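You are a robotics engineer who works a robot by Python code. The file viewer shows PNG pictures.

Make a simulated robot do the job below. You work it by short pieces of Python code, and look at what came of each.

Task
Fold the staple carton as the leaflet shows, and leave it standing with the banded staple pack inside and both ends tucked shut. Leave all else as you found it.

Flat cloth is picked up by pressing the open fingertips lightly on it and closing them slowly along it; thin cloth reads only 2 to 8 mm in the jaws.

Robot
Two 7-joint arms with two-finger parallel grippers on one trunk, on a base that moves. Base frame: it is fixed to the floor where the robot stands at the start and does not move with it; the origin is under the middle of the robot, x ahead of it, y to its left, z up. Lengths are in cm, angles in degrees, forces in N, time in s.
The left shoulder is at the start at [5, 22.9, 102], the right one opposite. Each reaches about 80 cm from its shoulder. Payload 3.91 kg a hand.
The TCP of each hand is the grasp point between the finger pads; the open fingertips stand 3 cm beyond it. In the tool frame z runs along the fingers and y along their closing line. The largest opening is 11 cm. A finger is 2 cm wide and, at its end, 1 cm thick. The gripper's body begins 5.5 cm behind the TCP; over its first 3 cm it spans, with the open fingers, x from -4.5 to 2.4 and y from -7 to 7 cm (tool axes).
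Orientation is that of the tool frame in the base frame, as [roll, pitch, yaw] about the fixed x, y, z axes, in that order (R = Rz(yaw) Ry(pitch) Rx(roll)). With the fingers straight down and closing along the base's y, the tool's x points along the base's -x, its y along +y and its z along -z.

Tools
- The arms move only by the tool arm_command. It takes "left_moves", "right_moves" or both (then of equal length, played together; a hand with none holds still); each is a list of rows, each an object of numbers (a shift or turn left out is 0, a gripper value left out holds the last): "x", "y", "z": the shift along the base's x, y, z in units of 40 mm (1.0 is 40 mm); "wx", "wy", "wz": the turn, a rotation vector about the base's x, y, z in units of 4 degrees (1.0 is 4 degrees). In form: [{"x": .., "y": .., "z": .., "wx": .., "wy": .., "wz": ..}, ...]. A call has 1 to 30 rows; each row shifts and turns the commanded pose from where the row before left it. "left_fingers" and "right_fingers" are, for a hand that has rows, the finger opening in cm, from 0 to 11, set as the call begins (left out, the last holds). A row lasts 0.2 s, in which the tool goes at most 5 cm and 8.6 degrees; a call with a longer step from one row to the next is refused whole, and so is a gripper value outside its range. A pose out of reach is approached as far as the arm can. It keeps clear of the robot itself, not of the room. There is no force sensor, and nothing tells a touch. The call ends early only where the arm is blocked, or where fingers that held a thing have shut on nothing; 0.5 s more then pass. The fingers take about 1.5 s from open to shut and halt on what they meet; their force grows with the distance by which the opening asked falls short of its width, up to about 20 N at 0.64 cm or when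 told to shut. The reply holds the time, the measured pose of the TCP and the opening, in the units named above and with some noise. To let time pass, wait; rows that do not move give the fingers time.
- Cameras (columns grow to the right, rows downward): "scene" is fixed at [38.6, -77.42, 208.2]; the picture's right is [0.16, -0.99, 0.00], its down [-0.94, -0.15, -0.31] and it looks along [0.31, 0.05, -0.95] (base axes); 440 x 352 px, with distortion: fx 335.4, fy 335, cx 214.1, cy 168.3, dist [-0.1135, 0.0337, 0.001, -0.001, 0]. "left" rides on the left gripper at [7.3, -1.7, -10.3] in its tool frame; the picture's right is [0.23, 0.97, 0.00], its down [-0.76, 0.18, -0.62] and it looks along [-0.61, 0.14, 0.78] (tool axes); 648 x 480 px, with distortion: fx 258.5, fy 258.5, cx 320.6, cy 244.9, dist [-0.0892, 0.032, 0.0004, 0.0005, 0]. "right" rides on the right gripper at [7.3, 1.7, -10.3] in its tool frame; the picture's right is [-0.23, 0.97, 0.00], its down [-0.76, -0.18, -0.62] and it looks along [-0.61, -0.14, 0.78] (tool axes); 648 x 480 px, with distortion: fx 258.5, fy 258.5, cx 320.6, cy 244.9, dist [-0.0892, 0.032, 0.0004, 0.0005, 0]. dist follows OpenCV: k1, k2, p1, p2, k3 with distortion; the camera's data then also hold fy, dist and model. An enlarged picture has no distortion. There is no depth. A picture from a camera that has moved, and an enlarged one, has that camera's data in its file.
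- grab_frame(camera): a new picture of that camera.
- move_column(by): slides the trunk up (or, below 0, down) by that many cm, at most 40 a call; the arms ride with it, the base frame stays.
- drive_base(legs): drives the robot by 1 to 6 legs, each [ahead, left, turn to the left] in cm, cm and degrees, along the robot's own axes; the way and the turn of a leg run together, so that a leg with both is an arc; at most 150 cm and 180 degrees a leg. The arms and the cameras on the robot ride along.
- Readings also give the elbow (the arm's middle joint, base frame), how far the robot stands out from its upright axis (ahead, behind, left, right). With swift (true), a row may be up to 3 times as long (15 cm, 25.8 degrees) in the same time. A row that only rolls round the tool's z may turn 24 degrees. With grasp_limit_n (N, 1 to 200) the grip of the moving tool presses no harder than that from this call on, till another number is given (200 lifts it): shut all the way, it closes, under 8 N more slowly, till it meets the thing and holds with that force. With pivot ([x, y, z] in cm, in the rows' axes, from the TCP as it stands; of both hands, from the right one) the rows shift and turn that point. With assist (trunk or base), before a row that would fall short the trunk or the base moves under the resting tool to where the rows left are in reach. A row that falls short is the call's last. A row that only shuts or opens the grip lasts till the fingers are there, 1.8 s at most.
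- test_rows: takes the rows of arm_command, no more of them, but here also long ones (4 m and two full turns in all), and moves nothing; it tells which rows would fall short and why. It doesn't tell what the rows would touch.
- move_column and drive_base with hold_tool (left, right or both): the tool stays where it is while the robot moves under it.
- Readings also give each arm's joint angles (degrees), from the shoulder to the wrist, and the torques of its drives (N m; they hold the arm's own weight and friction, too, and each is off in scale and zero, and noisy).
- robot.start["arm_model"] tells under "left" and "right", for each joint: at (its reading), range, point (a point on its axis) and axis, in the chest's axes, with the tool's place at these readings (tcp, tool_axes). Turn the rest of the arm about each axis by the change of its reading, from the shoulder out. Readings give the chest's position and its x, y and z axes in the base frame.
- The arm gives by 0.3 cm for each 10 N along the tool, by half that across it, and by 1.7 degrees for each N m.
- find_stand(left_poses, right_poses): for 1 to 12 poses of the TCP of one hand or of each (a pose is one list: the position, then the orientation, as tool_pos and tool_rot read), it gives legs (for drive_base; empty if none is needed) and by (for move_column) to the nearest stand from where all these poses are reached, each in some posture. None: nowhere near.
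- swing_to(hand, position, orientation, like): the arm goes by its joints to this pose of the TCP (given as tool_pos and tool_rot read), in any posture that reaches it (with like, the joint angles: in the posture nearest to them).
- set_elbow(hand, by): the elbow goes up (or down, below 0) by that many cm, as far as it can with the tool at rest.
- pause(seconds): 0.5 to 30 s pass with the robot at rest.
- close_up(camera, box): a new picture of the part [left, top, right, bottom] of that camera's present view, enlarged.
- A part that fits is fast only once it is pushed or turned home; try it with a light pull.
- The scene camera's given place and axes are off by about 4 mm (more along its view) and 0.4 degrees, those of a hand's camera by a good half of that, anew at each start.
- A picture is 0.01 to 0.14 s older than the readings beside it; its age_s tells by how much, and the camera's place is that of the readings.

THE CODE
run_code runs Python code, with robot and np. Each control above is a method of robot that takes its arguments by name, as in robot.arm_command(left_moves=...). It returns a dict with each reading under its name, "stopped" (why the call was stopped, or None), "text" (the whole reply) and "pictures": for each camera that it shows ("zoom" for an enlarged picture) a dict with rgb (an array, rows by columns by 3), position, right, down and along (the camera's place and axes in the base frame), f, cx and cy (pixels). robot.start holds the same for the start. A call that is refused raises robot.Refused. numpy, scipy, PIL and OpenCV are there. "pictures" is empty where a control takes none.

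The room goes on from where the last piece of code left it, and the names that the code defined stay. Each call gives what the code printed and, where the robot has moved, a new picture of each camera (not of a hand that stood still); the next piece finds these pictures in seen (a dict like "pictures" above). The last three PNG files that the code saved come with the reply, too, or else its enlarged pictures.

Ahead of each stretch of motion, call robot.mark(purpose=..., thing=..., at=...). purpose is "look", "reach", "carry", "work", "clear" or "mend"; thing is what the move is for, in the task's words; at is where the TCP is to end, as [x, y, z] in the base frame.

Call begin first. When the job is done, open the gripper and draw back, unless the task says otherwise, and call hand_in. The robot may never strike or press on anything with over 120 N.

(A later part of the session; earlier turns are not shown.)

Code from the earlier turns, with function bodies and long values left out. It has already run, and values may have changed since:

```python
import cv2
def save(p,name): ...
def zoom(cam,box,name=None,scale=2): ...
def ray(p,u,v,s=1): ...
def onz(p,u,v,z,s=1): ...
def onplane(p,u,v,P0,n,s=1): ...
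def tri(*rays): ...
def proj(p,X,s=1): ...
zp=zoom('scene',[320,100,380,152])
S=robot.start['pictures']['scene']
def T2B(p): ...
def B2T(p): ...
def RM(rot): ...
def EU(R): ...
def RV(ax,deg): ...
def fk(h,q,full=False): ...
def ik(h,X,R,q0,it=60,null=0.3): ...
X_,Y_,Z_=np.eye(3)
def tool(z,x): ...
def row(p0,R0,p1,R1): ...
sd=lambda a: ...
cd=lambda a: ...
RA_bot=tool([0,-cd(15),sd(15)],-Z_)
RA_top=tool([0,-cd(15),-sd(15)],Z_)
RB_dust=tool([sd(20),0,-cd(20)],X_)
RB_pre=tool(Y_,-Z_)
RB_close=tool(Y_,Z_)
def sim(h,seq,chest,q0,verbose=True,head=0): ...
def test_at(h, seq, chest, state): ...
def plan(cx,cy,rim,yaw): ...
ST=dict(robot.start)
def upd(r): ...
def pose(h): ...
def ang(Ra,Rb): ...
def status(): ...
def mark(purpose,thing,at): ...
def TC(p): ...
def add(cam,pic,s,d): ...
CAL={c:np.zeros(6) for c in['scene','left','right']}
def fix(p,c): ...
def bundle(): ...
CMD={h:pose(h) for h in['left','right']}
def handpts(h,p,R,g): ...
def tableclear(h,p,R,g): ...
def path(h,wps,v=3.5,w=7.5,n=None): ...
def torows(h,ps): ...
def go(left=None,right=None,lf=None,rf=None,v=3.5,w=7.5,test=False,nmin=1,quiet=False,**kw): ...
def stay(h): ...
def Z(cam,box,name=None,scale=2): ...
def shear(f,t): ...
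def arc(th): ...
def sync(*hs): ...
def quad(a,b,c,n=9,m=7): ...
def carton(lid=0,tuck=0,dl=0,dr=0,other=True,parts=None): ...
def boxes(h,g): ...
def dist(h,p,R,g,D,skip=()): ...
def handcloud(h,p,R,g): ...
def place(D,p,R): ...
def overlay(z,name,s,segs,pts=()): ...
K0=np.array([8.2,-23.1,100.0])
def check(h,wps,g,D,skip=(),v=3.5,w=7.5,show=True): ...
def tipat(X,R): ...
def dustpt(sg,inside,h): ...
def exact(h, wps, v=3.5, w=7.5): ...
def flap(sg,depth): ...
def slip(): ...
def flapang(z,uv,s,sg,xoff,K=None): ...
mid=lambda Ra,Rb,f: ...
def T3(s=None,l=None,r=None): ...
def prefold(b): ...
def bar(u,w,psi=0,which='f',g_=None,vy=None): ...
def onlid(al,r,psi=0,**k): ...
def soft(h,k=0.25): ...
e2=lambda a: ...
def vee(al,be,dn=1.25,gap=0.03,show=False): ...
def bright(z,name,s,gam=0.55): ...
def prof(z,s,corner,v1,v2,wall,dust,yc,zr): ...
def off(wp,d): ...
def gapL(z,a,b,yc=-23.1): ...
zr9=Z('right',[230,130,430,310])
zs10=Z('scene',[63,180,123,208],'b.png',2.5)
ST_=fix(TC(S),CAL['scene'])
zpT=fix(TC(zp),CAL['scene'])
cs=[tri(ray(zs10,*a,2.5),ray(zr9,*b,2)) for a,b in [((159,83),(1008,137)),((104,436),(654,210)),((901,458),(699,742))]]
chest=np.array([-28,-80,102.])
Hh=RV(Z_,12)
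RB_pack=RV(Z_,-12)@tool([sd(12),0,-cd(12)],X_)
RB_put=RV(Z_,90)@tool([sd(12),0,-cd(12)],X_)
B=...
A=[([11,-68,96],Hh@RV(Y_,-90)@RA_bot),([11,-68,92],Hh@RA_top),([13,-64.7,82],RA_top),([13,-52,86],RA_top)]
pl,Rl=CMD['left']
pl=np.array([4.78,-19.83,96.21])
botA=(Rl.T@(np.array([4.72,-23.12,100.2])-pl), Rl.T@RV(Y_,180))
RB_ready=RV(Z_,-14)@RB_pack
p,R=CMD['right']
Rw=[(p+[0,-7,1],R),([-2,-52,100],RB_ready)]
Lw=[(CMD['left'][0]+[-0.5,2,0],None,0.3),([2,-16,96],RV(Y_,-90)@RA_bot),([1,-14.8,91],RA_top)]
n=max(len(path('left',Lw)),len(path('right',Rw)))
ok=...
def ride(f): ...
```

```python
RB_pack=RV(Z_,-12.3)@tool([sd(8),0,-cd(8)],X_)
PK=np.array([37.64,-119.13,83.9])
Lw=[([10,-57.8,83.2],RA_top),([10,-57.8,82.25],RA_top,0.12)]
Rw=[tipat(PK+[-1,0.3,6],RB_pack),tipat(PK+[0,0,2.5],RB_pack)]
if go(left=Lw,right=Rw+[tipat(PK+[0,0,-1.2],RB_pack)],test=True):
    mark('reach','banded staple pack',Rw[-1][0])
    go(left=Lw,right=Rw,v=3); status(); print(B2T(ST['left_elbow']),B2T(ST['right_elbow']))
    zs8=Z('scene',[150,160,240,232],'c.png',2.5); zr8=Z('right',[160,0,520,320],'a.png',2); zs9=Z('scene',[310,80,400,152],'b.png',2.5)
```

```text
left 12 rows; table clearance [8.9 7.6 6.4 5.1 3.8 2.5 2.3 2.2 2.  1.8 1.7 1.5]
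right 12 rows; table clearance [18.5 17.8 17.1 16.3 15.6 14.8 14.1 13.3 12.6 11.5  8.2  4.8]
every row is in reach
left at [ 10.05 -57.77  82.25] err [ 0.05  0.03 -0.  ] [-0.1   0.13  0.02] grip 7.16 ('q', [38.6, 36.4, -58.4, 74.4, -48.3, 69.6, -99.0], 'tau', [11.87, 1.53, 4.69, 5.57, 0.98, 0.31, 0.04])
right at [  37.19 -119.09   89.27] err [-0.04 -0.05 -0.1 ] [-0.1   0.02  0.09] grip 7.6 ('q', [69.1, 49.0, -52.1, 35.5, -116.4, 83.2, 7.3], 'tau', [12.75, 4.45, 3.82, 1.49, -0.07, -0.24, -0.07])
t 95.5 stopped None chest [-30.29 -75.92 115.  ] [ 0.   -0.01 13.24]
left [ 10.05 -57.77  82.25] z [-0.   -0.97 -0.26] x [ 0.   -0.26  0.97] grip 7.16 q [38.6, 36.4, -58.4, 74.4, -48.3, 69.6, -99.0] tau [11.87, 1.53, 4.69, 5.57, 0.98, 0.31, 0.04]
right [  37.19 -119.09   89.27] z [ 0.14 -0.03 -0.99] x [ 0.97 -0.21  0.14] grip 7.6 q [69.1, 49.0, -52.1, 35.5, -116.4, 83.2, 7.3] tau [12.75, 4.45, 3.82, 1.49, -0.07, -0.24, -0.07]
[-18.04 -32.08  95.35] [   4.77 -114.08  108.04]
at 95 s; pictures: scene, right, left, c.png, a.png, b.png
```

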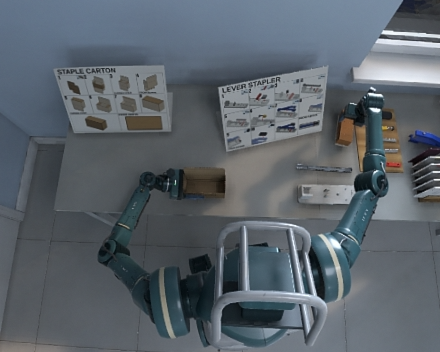

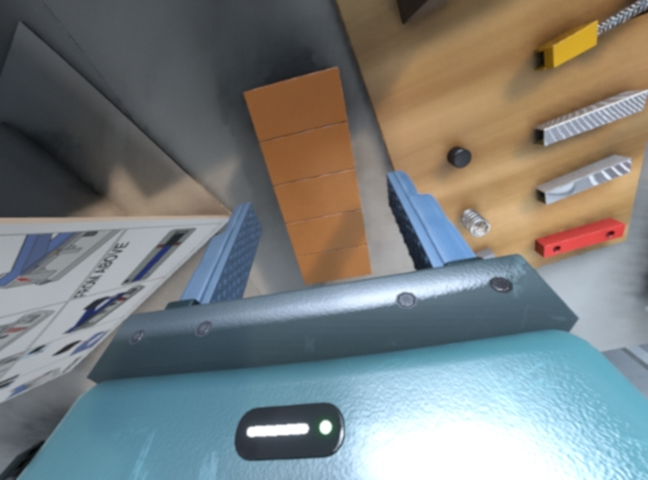

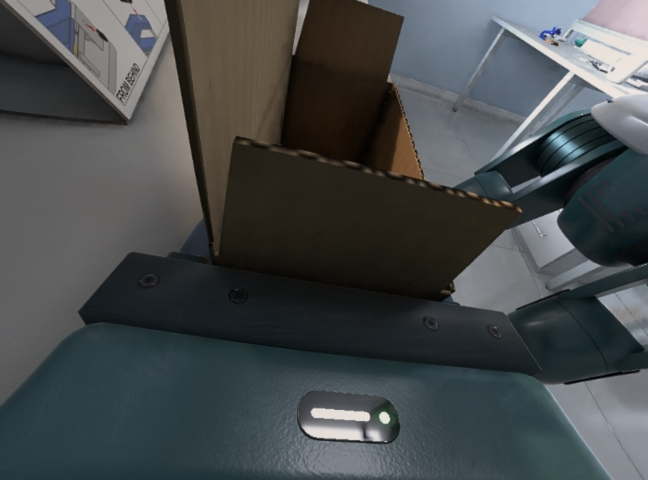

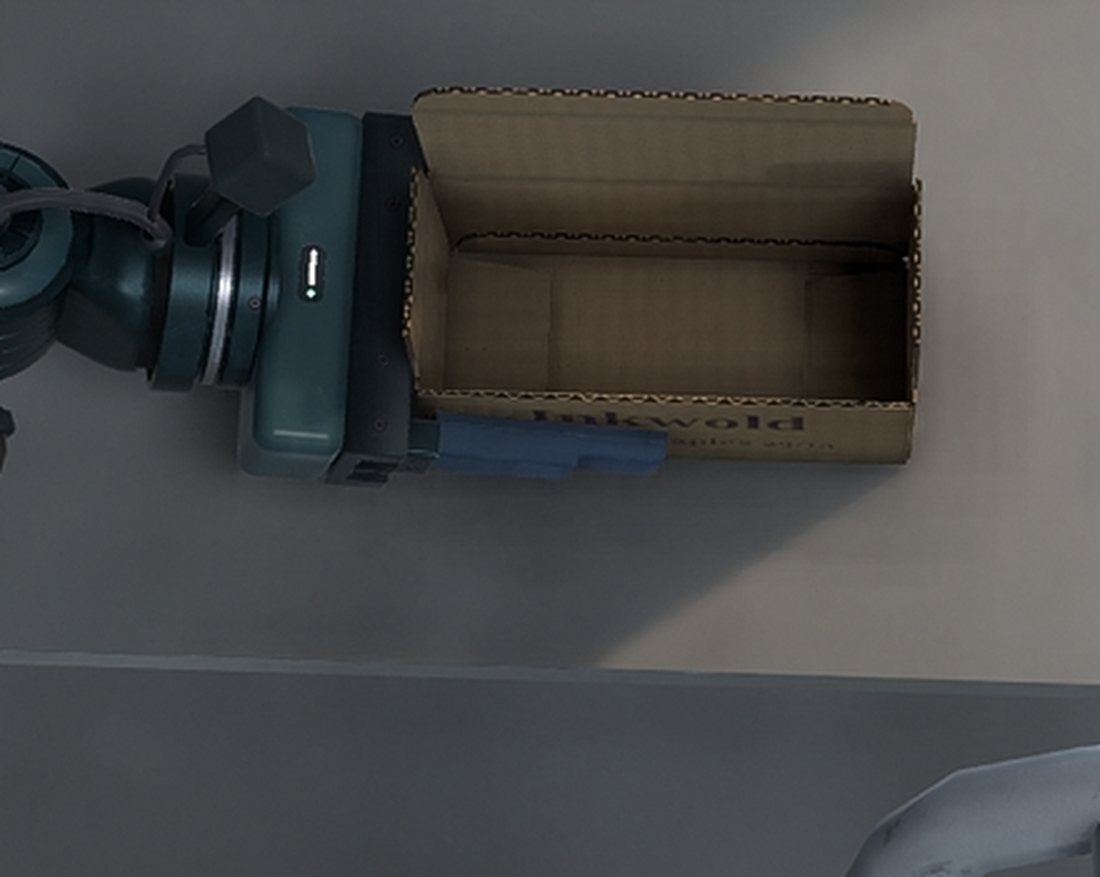

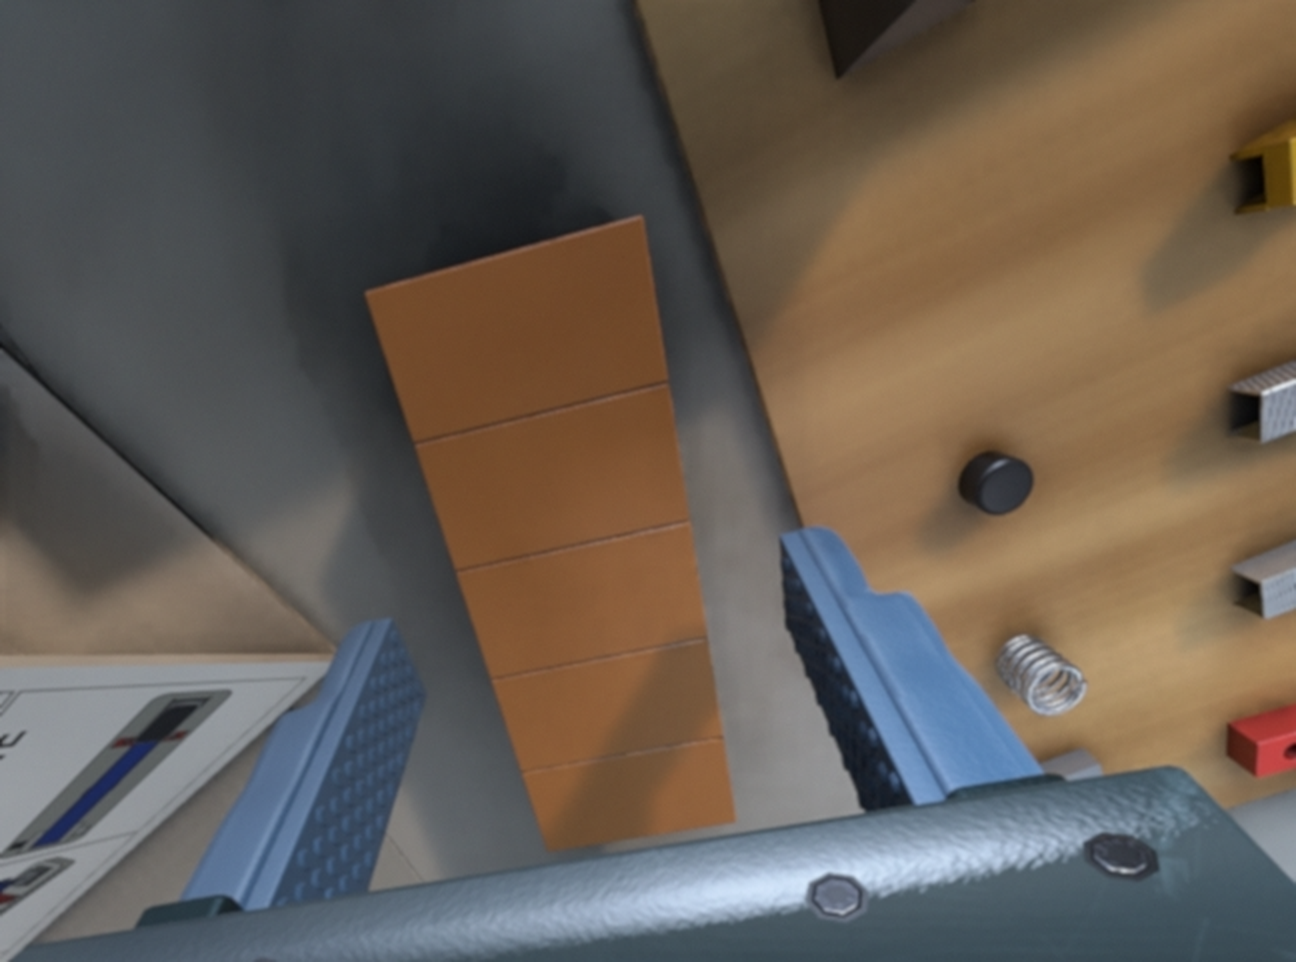

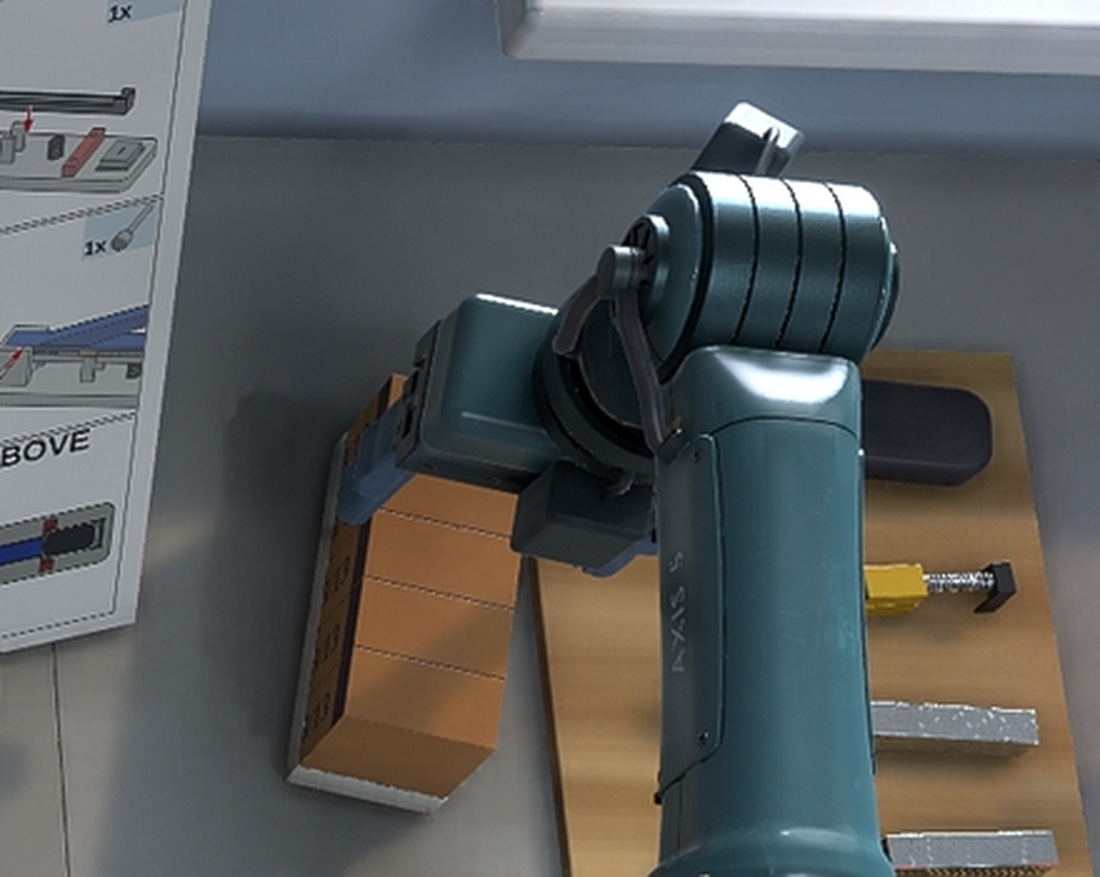

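```python
cs=[tri(ray(zpT,*a,2.5),ray(zr8,*b,2)) for a,b in [((355,660),(550,853)),((571,708),(735,821)),((426,172),(366,291)),((635,216),(643,214))]]; print(cs)
for h in [83.6,83.9,84.2,84.5]:
    c=np.array([onz(zr8,*q,h,2) for q in [(550,853),(735,821),(366,291),(643,214)]]); d=c[2]+c[3]-c[0]-c[1]
    print(h,c.mean(0),np.linalg.norm(d)/2,np.linalg.norm(c[0]-c[1]),np.linalg.norm(c[2]-c[3]),np.degrees(np.arctan2(d[1],d[0])))
print(tri(ray(zpT,55,526,2.5),ray(zr8,340,657,2)))
```

```text
[(array([  31.2 , -114.77,   84.36]), [0.06, 0.06]), (array([  30.1 , -119.92,   84.31]), [0.14, 0.14]), (array([  44.65, -117.73,   84.59]), [0.0, 0.0]), (array([  43.49, -122.82,   84.76]), [0.04, 0.04])]
83.6 [  37.17 -118.6    83.6 ] 14.367227666958414 5.4329000993455185 5.517143884241673 -12.53932830406718
83.9 [  37.27 -118.66   83.9 ] 14.108573031418725 5.335091055896484 5.417818191513887 -12.539328304067178
84.2 [  37.37 -118.72   84.2 ] 13.84991839587903 5.23728201244745 5.318492498786086 -12.539328304067126
84.5 [  37.46 -118.78   84.5 ] 13.591263760339364 5.139472968998416 5.219166806058299 -12.539328304067228
(array([  37.29, -109.58,   78.64]), [0.02, 0.02])
at 95 s; pictures: none, as the robot has not moved
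```

```python
RB_pack=RV(Z_,-12.45)@tool([sd(8),0,-cd(8)],X_)
gp=tipat([37.38,-118.75,83.15],RB_pack)
mark('reach','banded staple pack',gp[0])
go(left=[([10,-57.8,82.0],None)],right=[gp],v=1.0)
go(right=stay('right'),rf=0,grasp_limit_n=200)
zr9=Z('right',[160,0,520,320],'a.png',2); zs9=Z('scene',[310,80,400,152],'b.png',2.5)
```

```text
left at [  9.98 -57.68  82.06] err [-0.02  0.12  0.06] [0.1  0.31 0.14] grip 7.16 ('q', [38.7, 36.1, -58.6, 74.2, -48.5, 69.5, -98.9], 'tau', [10.74, 2.46, 3.88, 5.16, 0.46, 0.16, -0.05])
right at [  36.93 -118.5    86.15] err [-0.04  0.16  0.03] [-0.12 -0.08  0.14] grip 7.6 ('q', [65.5, 48.3, -52.2, 35.5, -115.7, 79.6, 8.1], 'tau', [12.81, 4.11, 3.89, 0.88, -0.05, -0.18, -0.09])
right at [  36.93 -118.56   86.13] err [-0.04  0.1   0.01] [-0.21 -0.06  0.12] grip 5.44 ('q', [65.4, 48.4, -52.2, 35.6, -115.7, 79.6, 8.2], 'tau', [13.04, 4.52, 3.97, 1.11, 0.07, -0.06, -0.12])
at 98 s; pictures: scene, right, a.png, b.png
```

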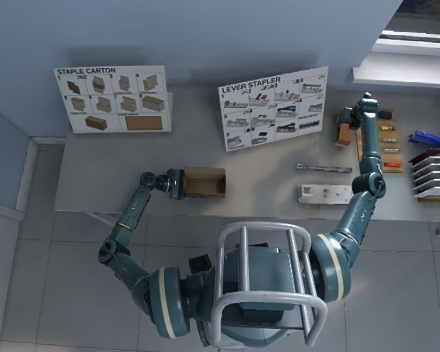

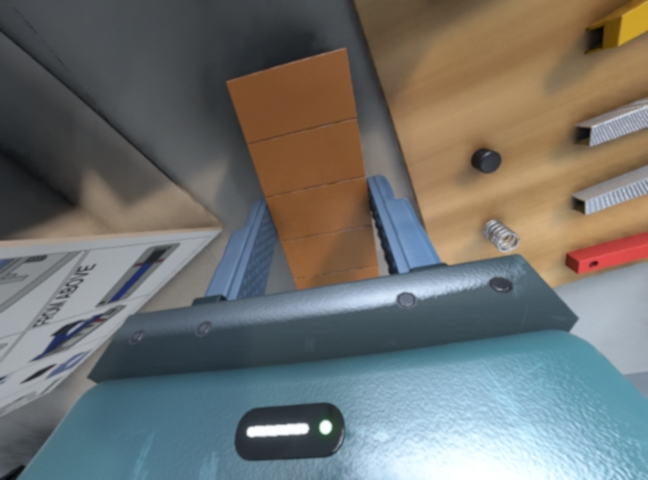

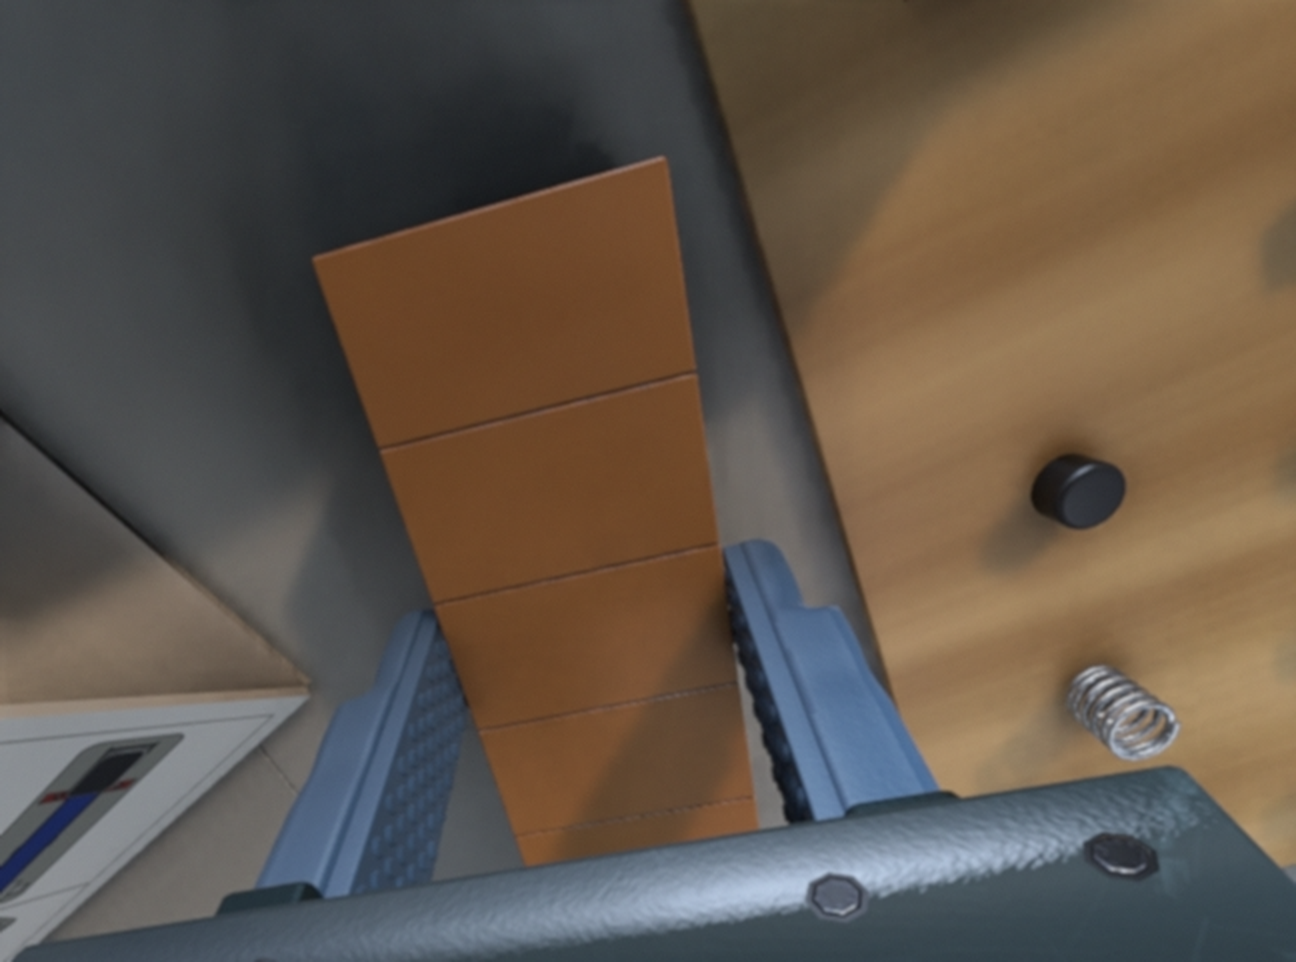

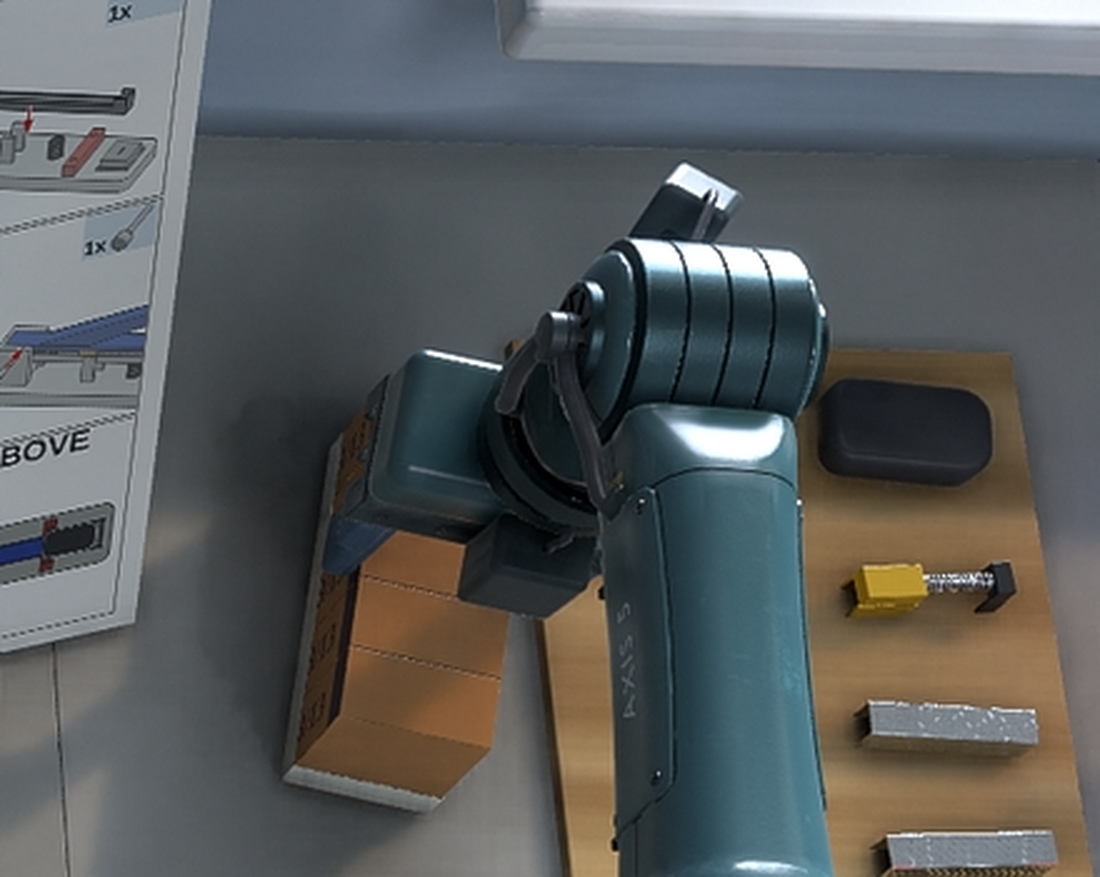

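```python
for h in [83.7,83.9,84.1]:
    c=np.array([onz(zr9,*q,h,2) for q in [(314,258),(665,155),(437,604),(718,546),(480,730),(737,686)]]); print(h,np.linalg.norm(c[0]-c[1]),np.linalg.norm(c[2]-c[3]),c[2:].mean(0))
print(tri(ray(zr8,366,291,2),ray(zr9,314,258,2)))
def roi_shift(a,b,box):
    f=lambda z:cv2.cvtColor(z['rgb'],cv2.COLOR_RGB2HSV)[box[1]:box[3],box[0]:box[2],1].astype(np.float32)
    return cv2.phaseCorrelate(f(a),f(b))
mark('carry','banded staple pack',[9.8,-61.5,89.3])
go(right=[(CMD['right'][0]+[-0.2,0,1.8],None)],v=0.5)
zr10=Z('right',[160,0,520,320],'a.png',2); zs9=Z('scene',[310,80,400,152],'b.png',2.5)
```

```text
83.7 5.486822979351427 5.429312658555374 [  37.12 -118.51   83.7 ]
83.9 5.404767363637058 5.348117111554831 [  37.19 -118.56   83.9 ]
84.1 5.322711747922702 5.266921564554289 [  37.27 -118.6    84.1 ]
(array([  44.72, -117.52,   83.93]), [0.04, 0.04])
right at [  36.81 -118.6    87.91] err [ 0.04  0.06 -0.01] [-0.08  0.12  0.14] grip 0.02 ('q', [66.7, 49.6, -52.3, 37.8, -115.7, 82.0, 9.1], 'tau', [13.17, 4.41, 4.16, 1.12, 0.0, -0.14, -0.11])
clock: 100.2
left_tool_pos: [70.82, -65.19, 82.06]
left_tool_rot: [178.6, -74.9, -81.0]
left_grip_width: 7.16
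left_joint angles: [38.7, 36.2, -58.6, 74.2, -48.5, 69.5, -98.8]
left_joint torques: [10.94, 1.99, 4.65, 5.16, 0.84, 0.35, -0.08]
left_elbow: [39.64, -43.44, 95.27]
right_tool_pos: [105.38, -122.08, 87.91]
right_tool_rot: [179.9, -7.9, -4.8]
right_grip_width: 0.02
right_joint angles: [66.7, 49.6, -52.3, 37.8, -115.7, 82.0, 9.1]
right_joint torques: [13.17, 4.41, 4.16, 1.12, 0.0, -0.14, -0.11]
right_elbow: [72.93, -122.18, 107.66]
right joints allow a turn about the tool's z of: [160.0, -180.0]
trunk travel left (down, up): [-36.9, 13.4]
robot x, y, heading: [33.29, -88.61, 20.7]
stands out: [62.5, 29.5, 47.1, 63.5]
chest position: [33.29, -88.52, 114.99]
chest axes: [[0.9352, 0.3541, 0.0001], [-0.3541, 0.9352, 0.0], [0.0, -0.0001, 1.0]]
stopped in row 4 (right hand): the held thing left the tool; the commanded pose is now the measured one
Traceback (most recent call last):
  File "code64", line 9, in <module>
    go(right=[(CMD['right'][0]+[-0.2,0,1.8],None)],v=0.5)
    ~~^^^^^^^^^^^^^^^^^^^^^^^^^^^^^^^^^^^^^^^^^^^^^^^^^^^
  File "code14", line 49, in go
    print(r['text']);raise RuntimeError('stopped or off')
                     ^^^^^^^^^^^^^^^^^^^^^^^^^^^^^^^^^^^^
RuntimeError: stopped or off
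at 100 s; pictures: scene, right
```

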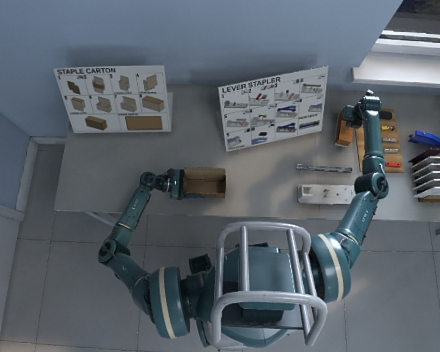

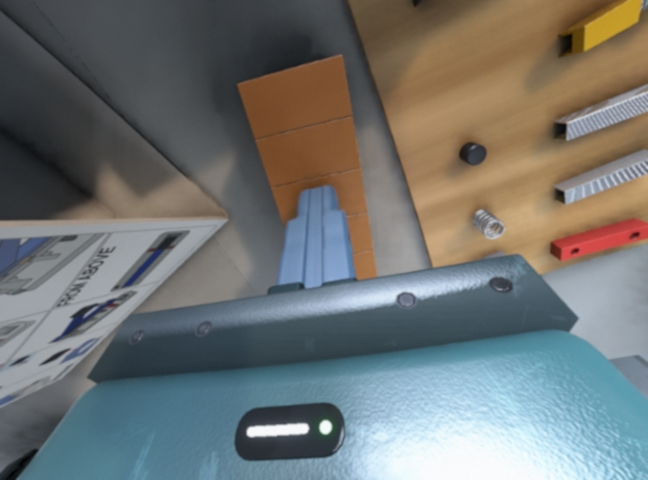

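```python
CMD['right']=(pose('right')[0],CMD['right'][1])
zr10=Z('right',[160,0,520,320],'a.png',2); zs9=Z('scene',[310,80,400,152],'b.png',2.5)
```

```text
at 100 s; pictures: a.png, b.png
```

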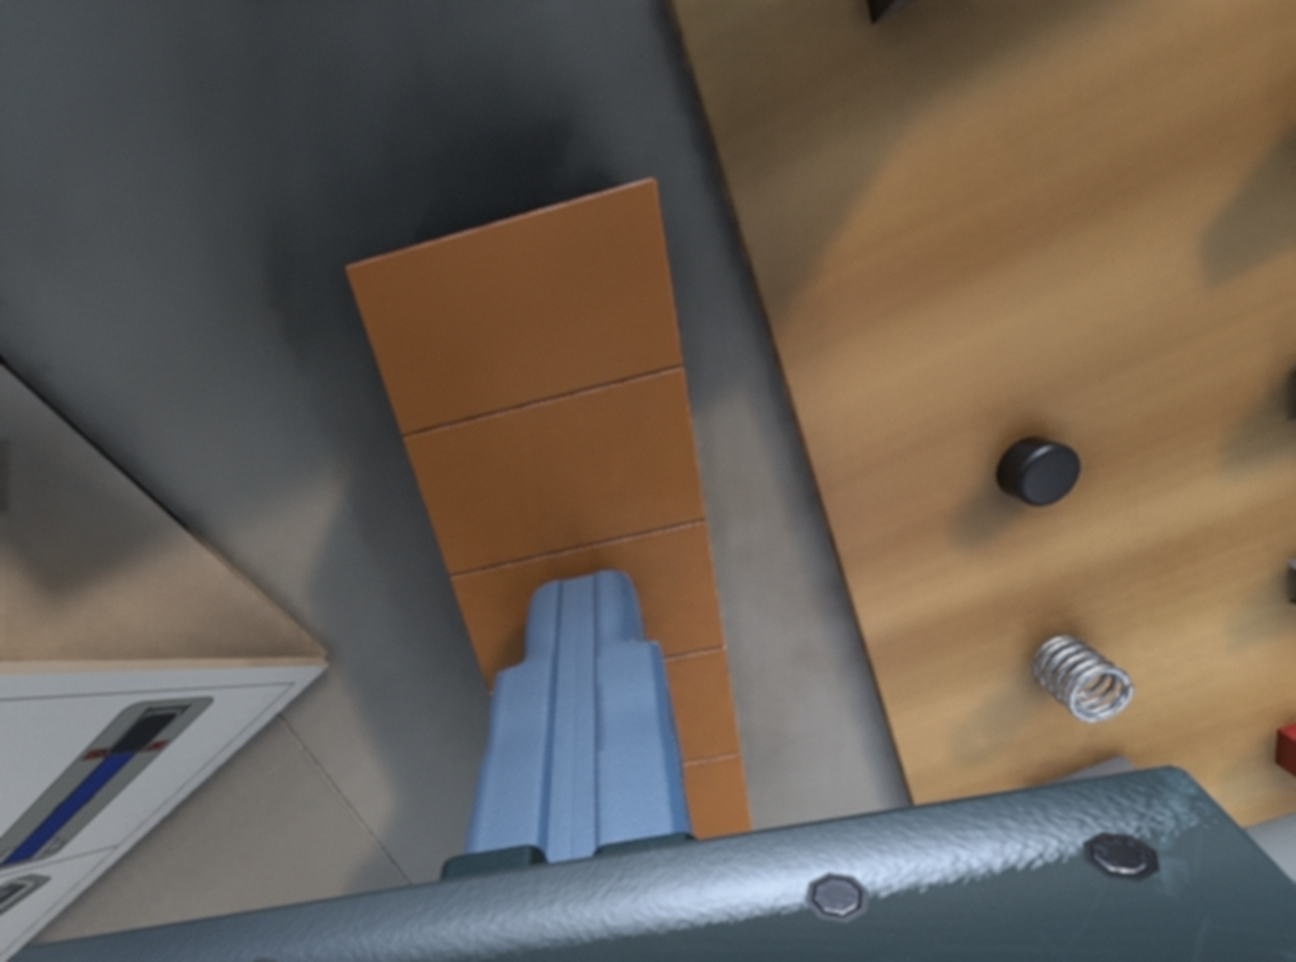

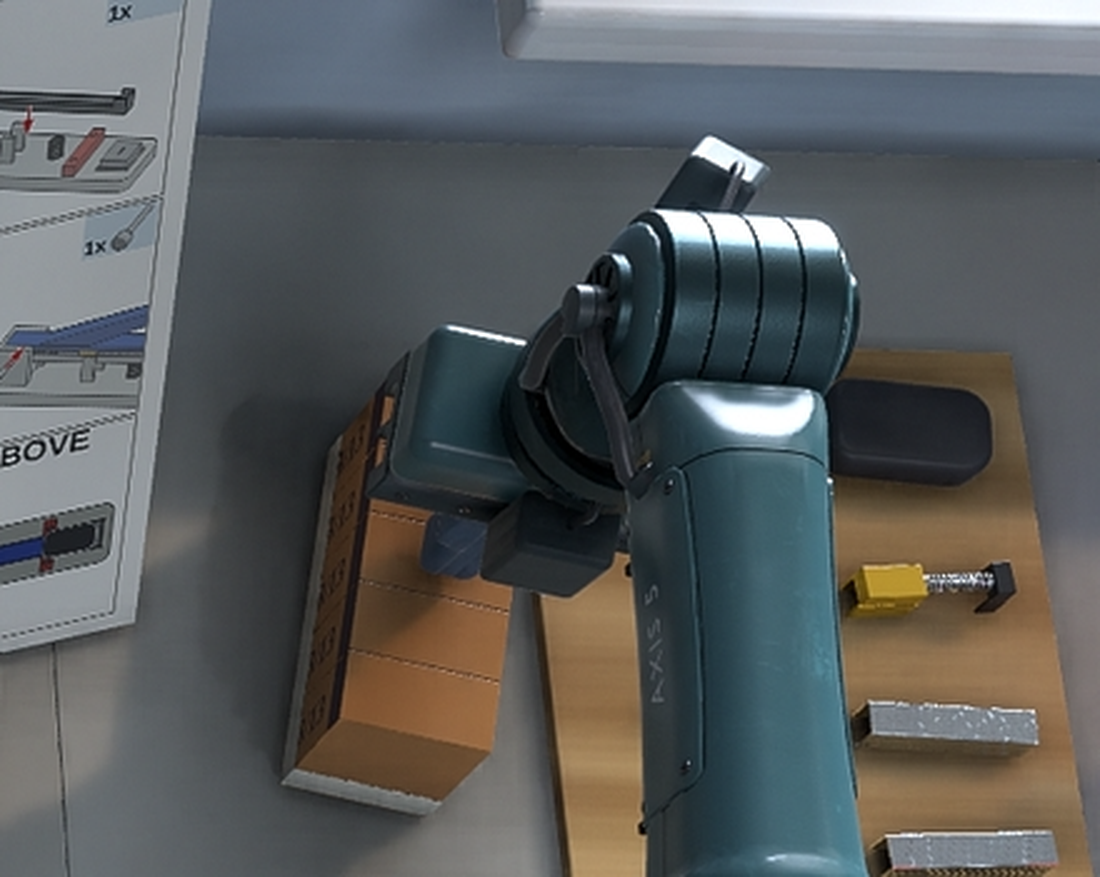

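```python
gp=tipat([37.1,-118.62,81.85],RB_pack)
mark('mend','banded staple pack',gp[0])
go(right=stay('right'),rf=7.0)
go(right=[gp],v=1.0)
go(right=stay('right'),rf=0,grasp_limit_n=200,nmin=3)
zr9=Z('right',[160,0,520,320],'c.png',2)
mark('carry','banded staple pack',[9.8,-61.5,89.3])
go(right=[(CMD['right'][0]+[0,0,1.1],None)],v=0.25)
zr10=Z('right',[160,0,520,320],'a.png',2); zs9=Z('scene',[310,80,400,152],'b.png',2.5)
```

```text
right at [  36.82 -118.59   87.92] err [0.   0.01 0.01] [-0.08  0.12  0.14] grip 7.02 ('q', [66.7, 49.6, -52.3, 37.8, -115.7, 82.0, 9.1], 'tau', [13.07, 4.51, 4.19, 1.15, -0.01, -0.14, -0.11])
right at [  36.73 -118.66   84.8 ] err [ 0.03 -0.13 -0.02] [ 0.04  0.2  -0.15] grip 7.02 ('q', [64.3, 48.1, -52.4, 34.8, -115.1, 78.2, 7.8], 'tau', [13.25, 4.48, 3.93, 0.96, 0.0, -0.2, -0.13])
right at [  36.71 -118.59   84.76] err [ 0.01 -0.06 -0.06] [ 0.04  0.2  -0.05] grip 5.43 ('q', [64.3, 48.0, -52.4, 34.8, -115.1, 78.2, 7.8], 'tau', [12.84, 5.11, 3.81, 0.9, -0.08, -0.07, -0.1])
right at [  36.72 -118.5    85.97] err [0.02 0.03 0.05] [ 0.16  0.27 -0.04] grip 5.43 ('q', [65.1, 48.8, -52.5, 36.4, -115.1, 79.8, 8.5], 'tau', [15.94, 5.0, 4.95, 1.47, -0.08, -0.27, -0.14])
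at 105 s; pictures: scene, right, c.png, a.png, b.png
```

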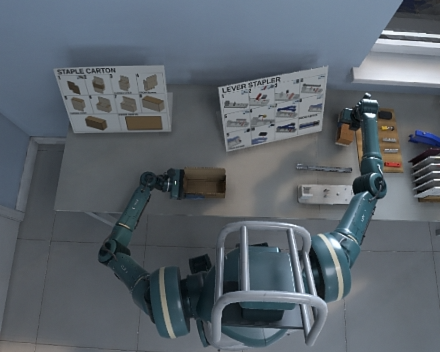

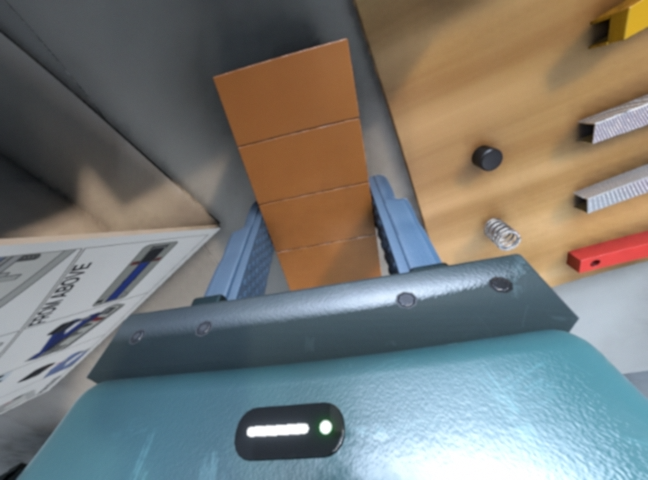

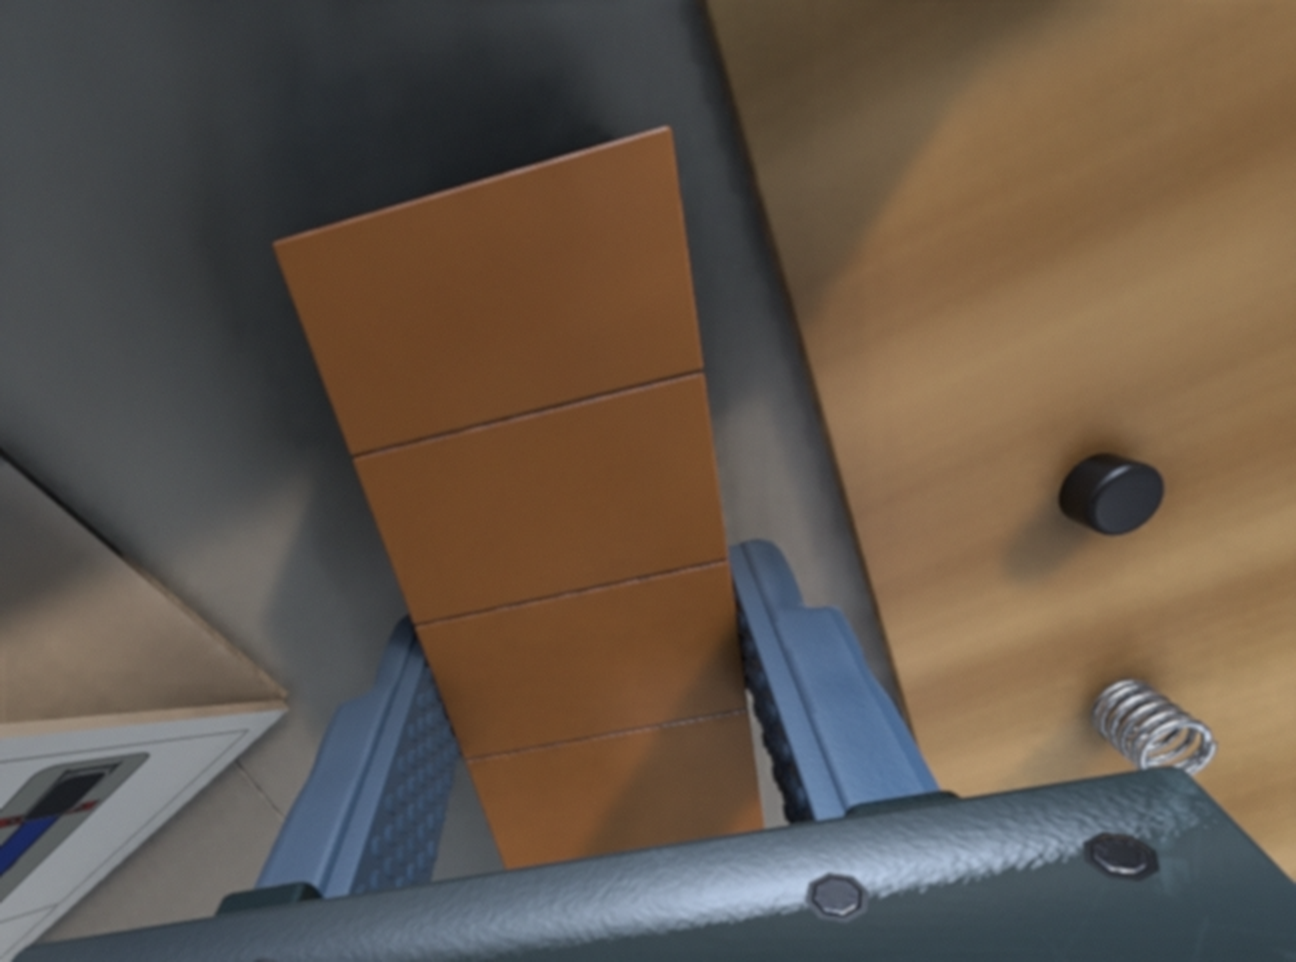

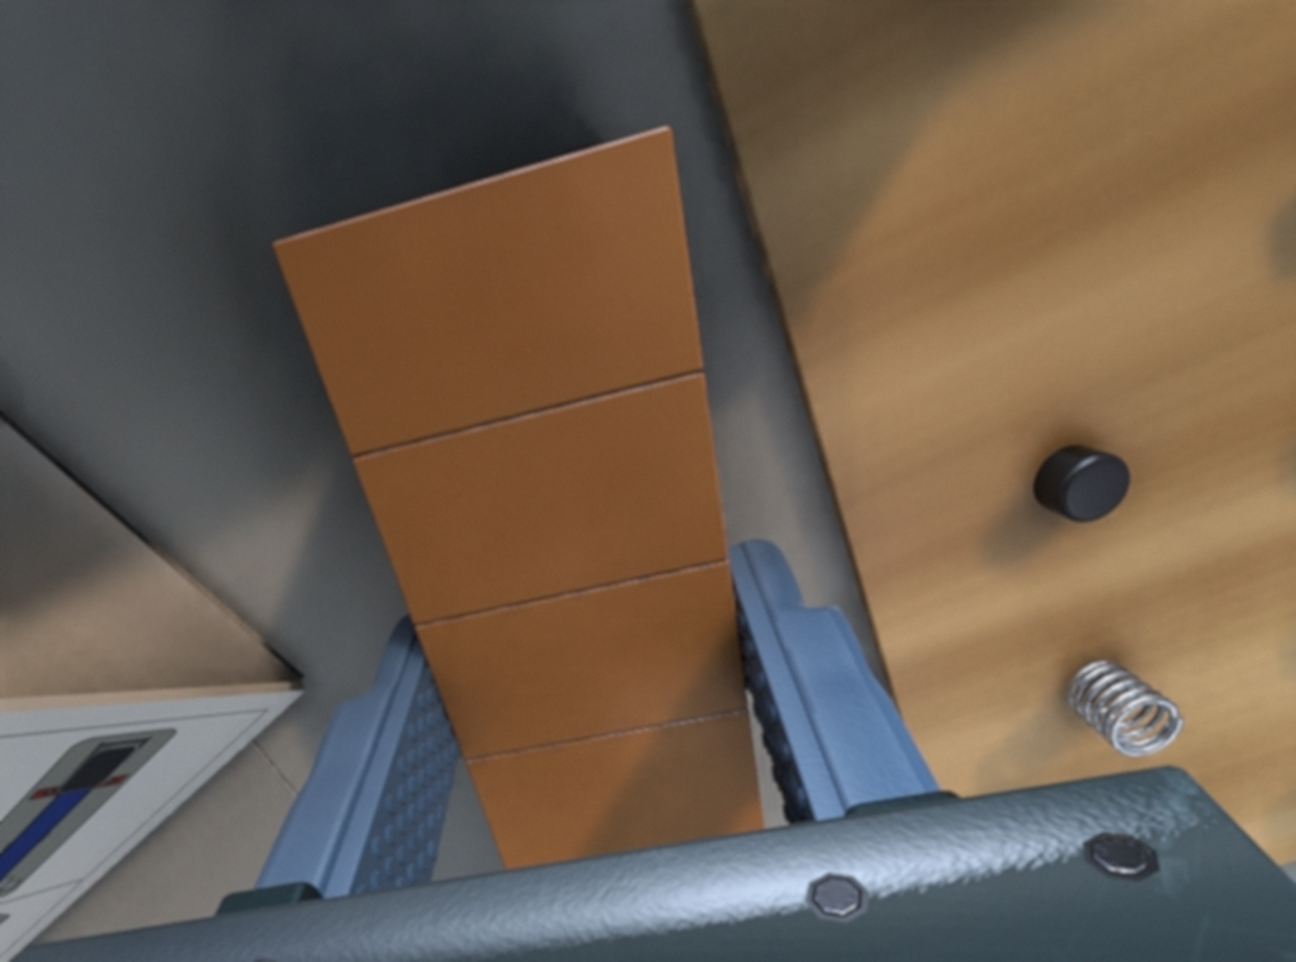

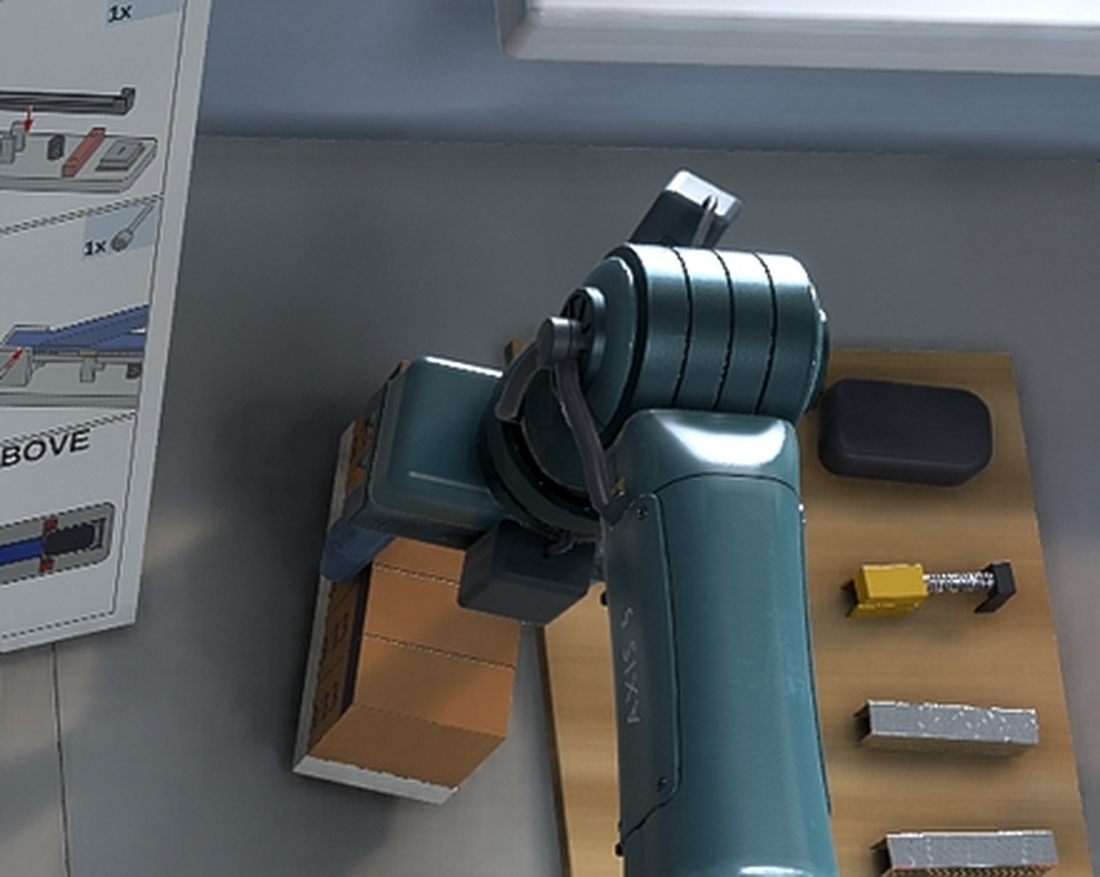

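```python
pr,Rr=pose('right')
c=np.array([onz(zr10,*q,83.8+1.15,2) for q in [(275,243),(669,126),(415,626),(727,561),(467,761),(746,711)]]); print(np.linalg.norm(c[0]-c[1]),c[2:].mean(0),pr+3*Rr[:,2],np.degrees(np.arctan2(*(c[0]+c[1]-c[4]-c[5])[[1,0]])))
PinB=Rr.T@(c[2:].mean(0)-[0,0,5.9]-pr); print(PinB)   # pack's bottom centre in the tool
RB_put=RV(Z_,90)@tool([sd(8),0,-cd(8)],X_)
def packat(X,R=None):
    R=RB_put if R is None else R; return (np.array(X,float)-R@PinB,R)
Rw=[packat([35,-118.4,84],RB_pack),packat([24,-114,89],RV(Z_,8)@RB_pack),packat([13,-92,90.5],RV(Z_,60)@RB_pack),packat([9.3,-70,90.6]),packat([9.3,-61.1,90.4])+(0.6,)]
for p,R in path('right',Rw,3.0,7):
    b=p+R@PinB;ax=R[:,0]*[1,1,0];ax/=np.linalg.norm(ax);cs=[b+7.1*i*ax+2.8*j*R[:,1] for i in(-1,1) for j in(-1,1)]
    A_,B_=np.array([26.4,-68.9]),np.array([37.4,-110.1])
    print(round(min(np.linalg.norm(q[:2]-(A_+(B_-A_)*np.clip((q[:2]-A_)@(B_-A_)/((B_-A_)@(B_-A_)),0,1))) for q in cs),1),end=' ')
if go(right=Rw,test=True,v=3.0,w=7):
    go(right=Rw,v=3.0,w=7); status()
    zs8=Z('scene',[150,150,240,222],'c.png',2.5); zr8=Z('right',[100,0,560,320],'a.png',2); zl8=Z('left',[120,0,560,320],'b.png',2)
```

```text
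5.42090767425179 [  37.18 -118.58   84.95] [  37.11 -118.58   83.  ] -12.547042525385432
[-0.46 -0.01  6.92]
8.8 8.4 6.1 4.4 4.3 5.9 6.8 7.6 8.4 8.9 9.3 9.8 10.4 11.1 11.3 11.3 11.3 11.4 11.5 12.0 13.5 15.5 15.5 15.0 14.6 14.3 14.3 right 27 rows; table clearance [ 7.7 10.2 11.3 12.5 13.6 14.8 15.2 15.3 15.5 15.7 15.9 16.1 16.2 16.4 16.5 16.5 16.5 16.6 16.6 16.6 16.6 16.6 16.6 16.5 16.5 16.4 16.4]
every row is in reach
right at [  9.27 -61.41  97.19] err [-0.03  0.2  -0.13] [-0.4  0.  -0.2] grip 5.53 ('q', [76.6, 9.1, -72.8, 94.8, -103.2, 98.0, 5.2], 'tau', [14.95, -0.91, 8.46, 0.72, -0.1, -0.33, -0.08])
t 110.7 stopped None chest [-30.22 -75.74 114.93] [-0.01  0.01 13.24]
left [ 10.   -57.67  82.08] z [ 0.   -0.96 -0.26] x [ 0.01 -0.26  0.96] grip 7.16 q [38.8, 36.3, -58.7, 74.4, -48.6, 69.4, -98.5] tau [11.22, 2.26, 3.88, 4.88, 0.6, 0.36, -0.01]
right [  9.27 -61.41  97.19] z [ 0.    0.13 -0.99] x [0.   0.99 0.13] grip 5.53 q [76.6, 9.1, -72.8, 94.8, -103.2, 98.0, 5.2] tau [14.95, -0.91, 8.46, 0.72, -0.1, -0.33, -0.08]
at 111 s; pictures: scene, right, c.png, a.png, b.png
```

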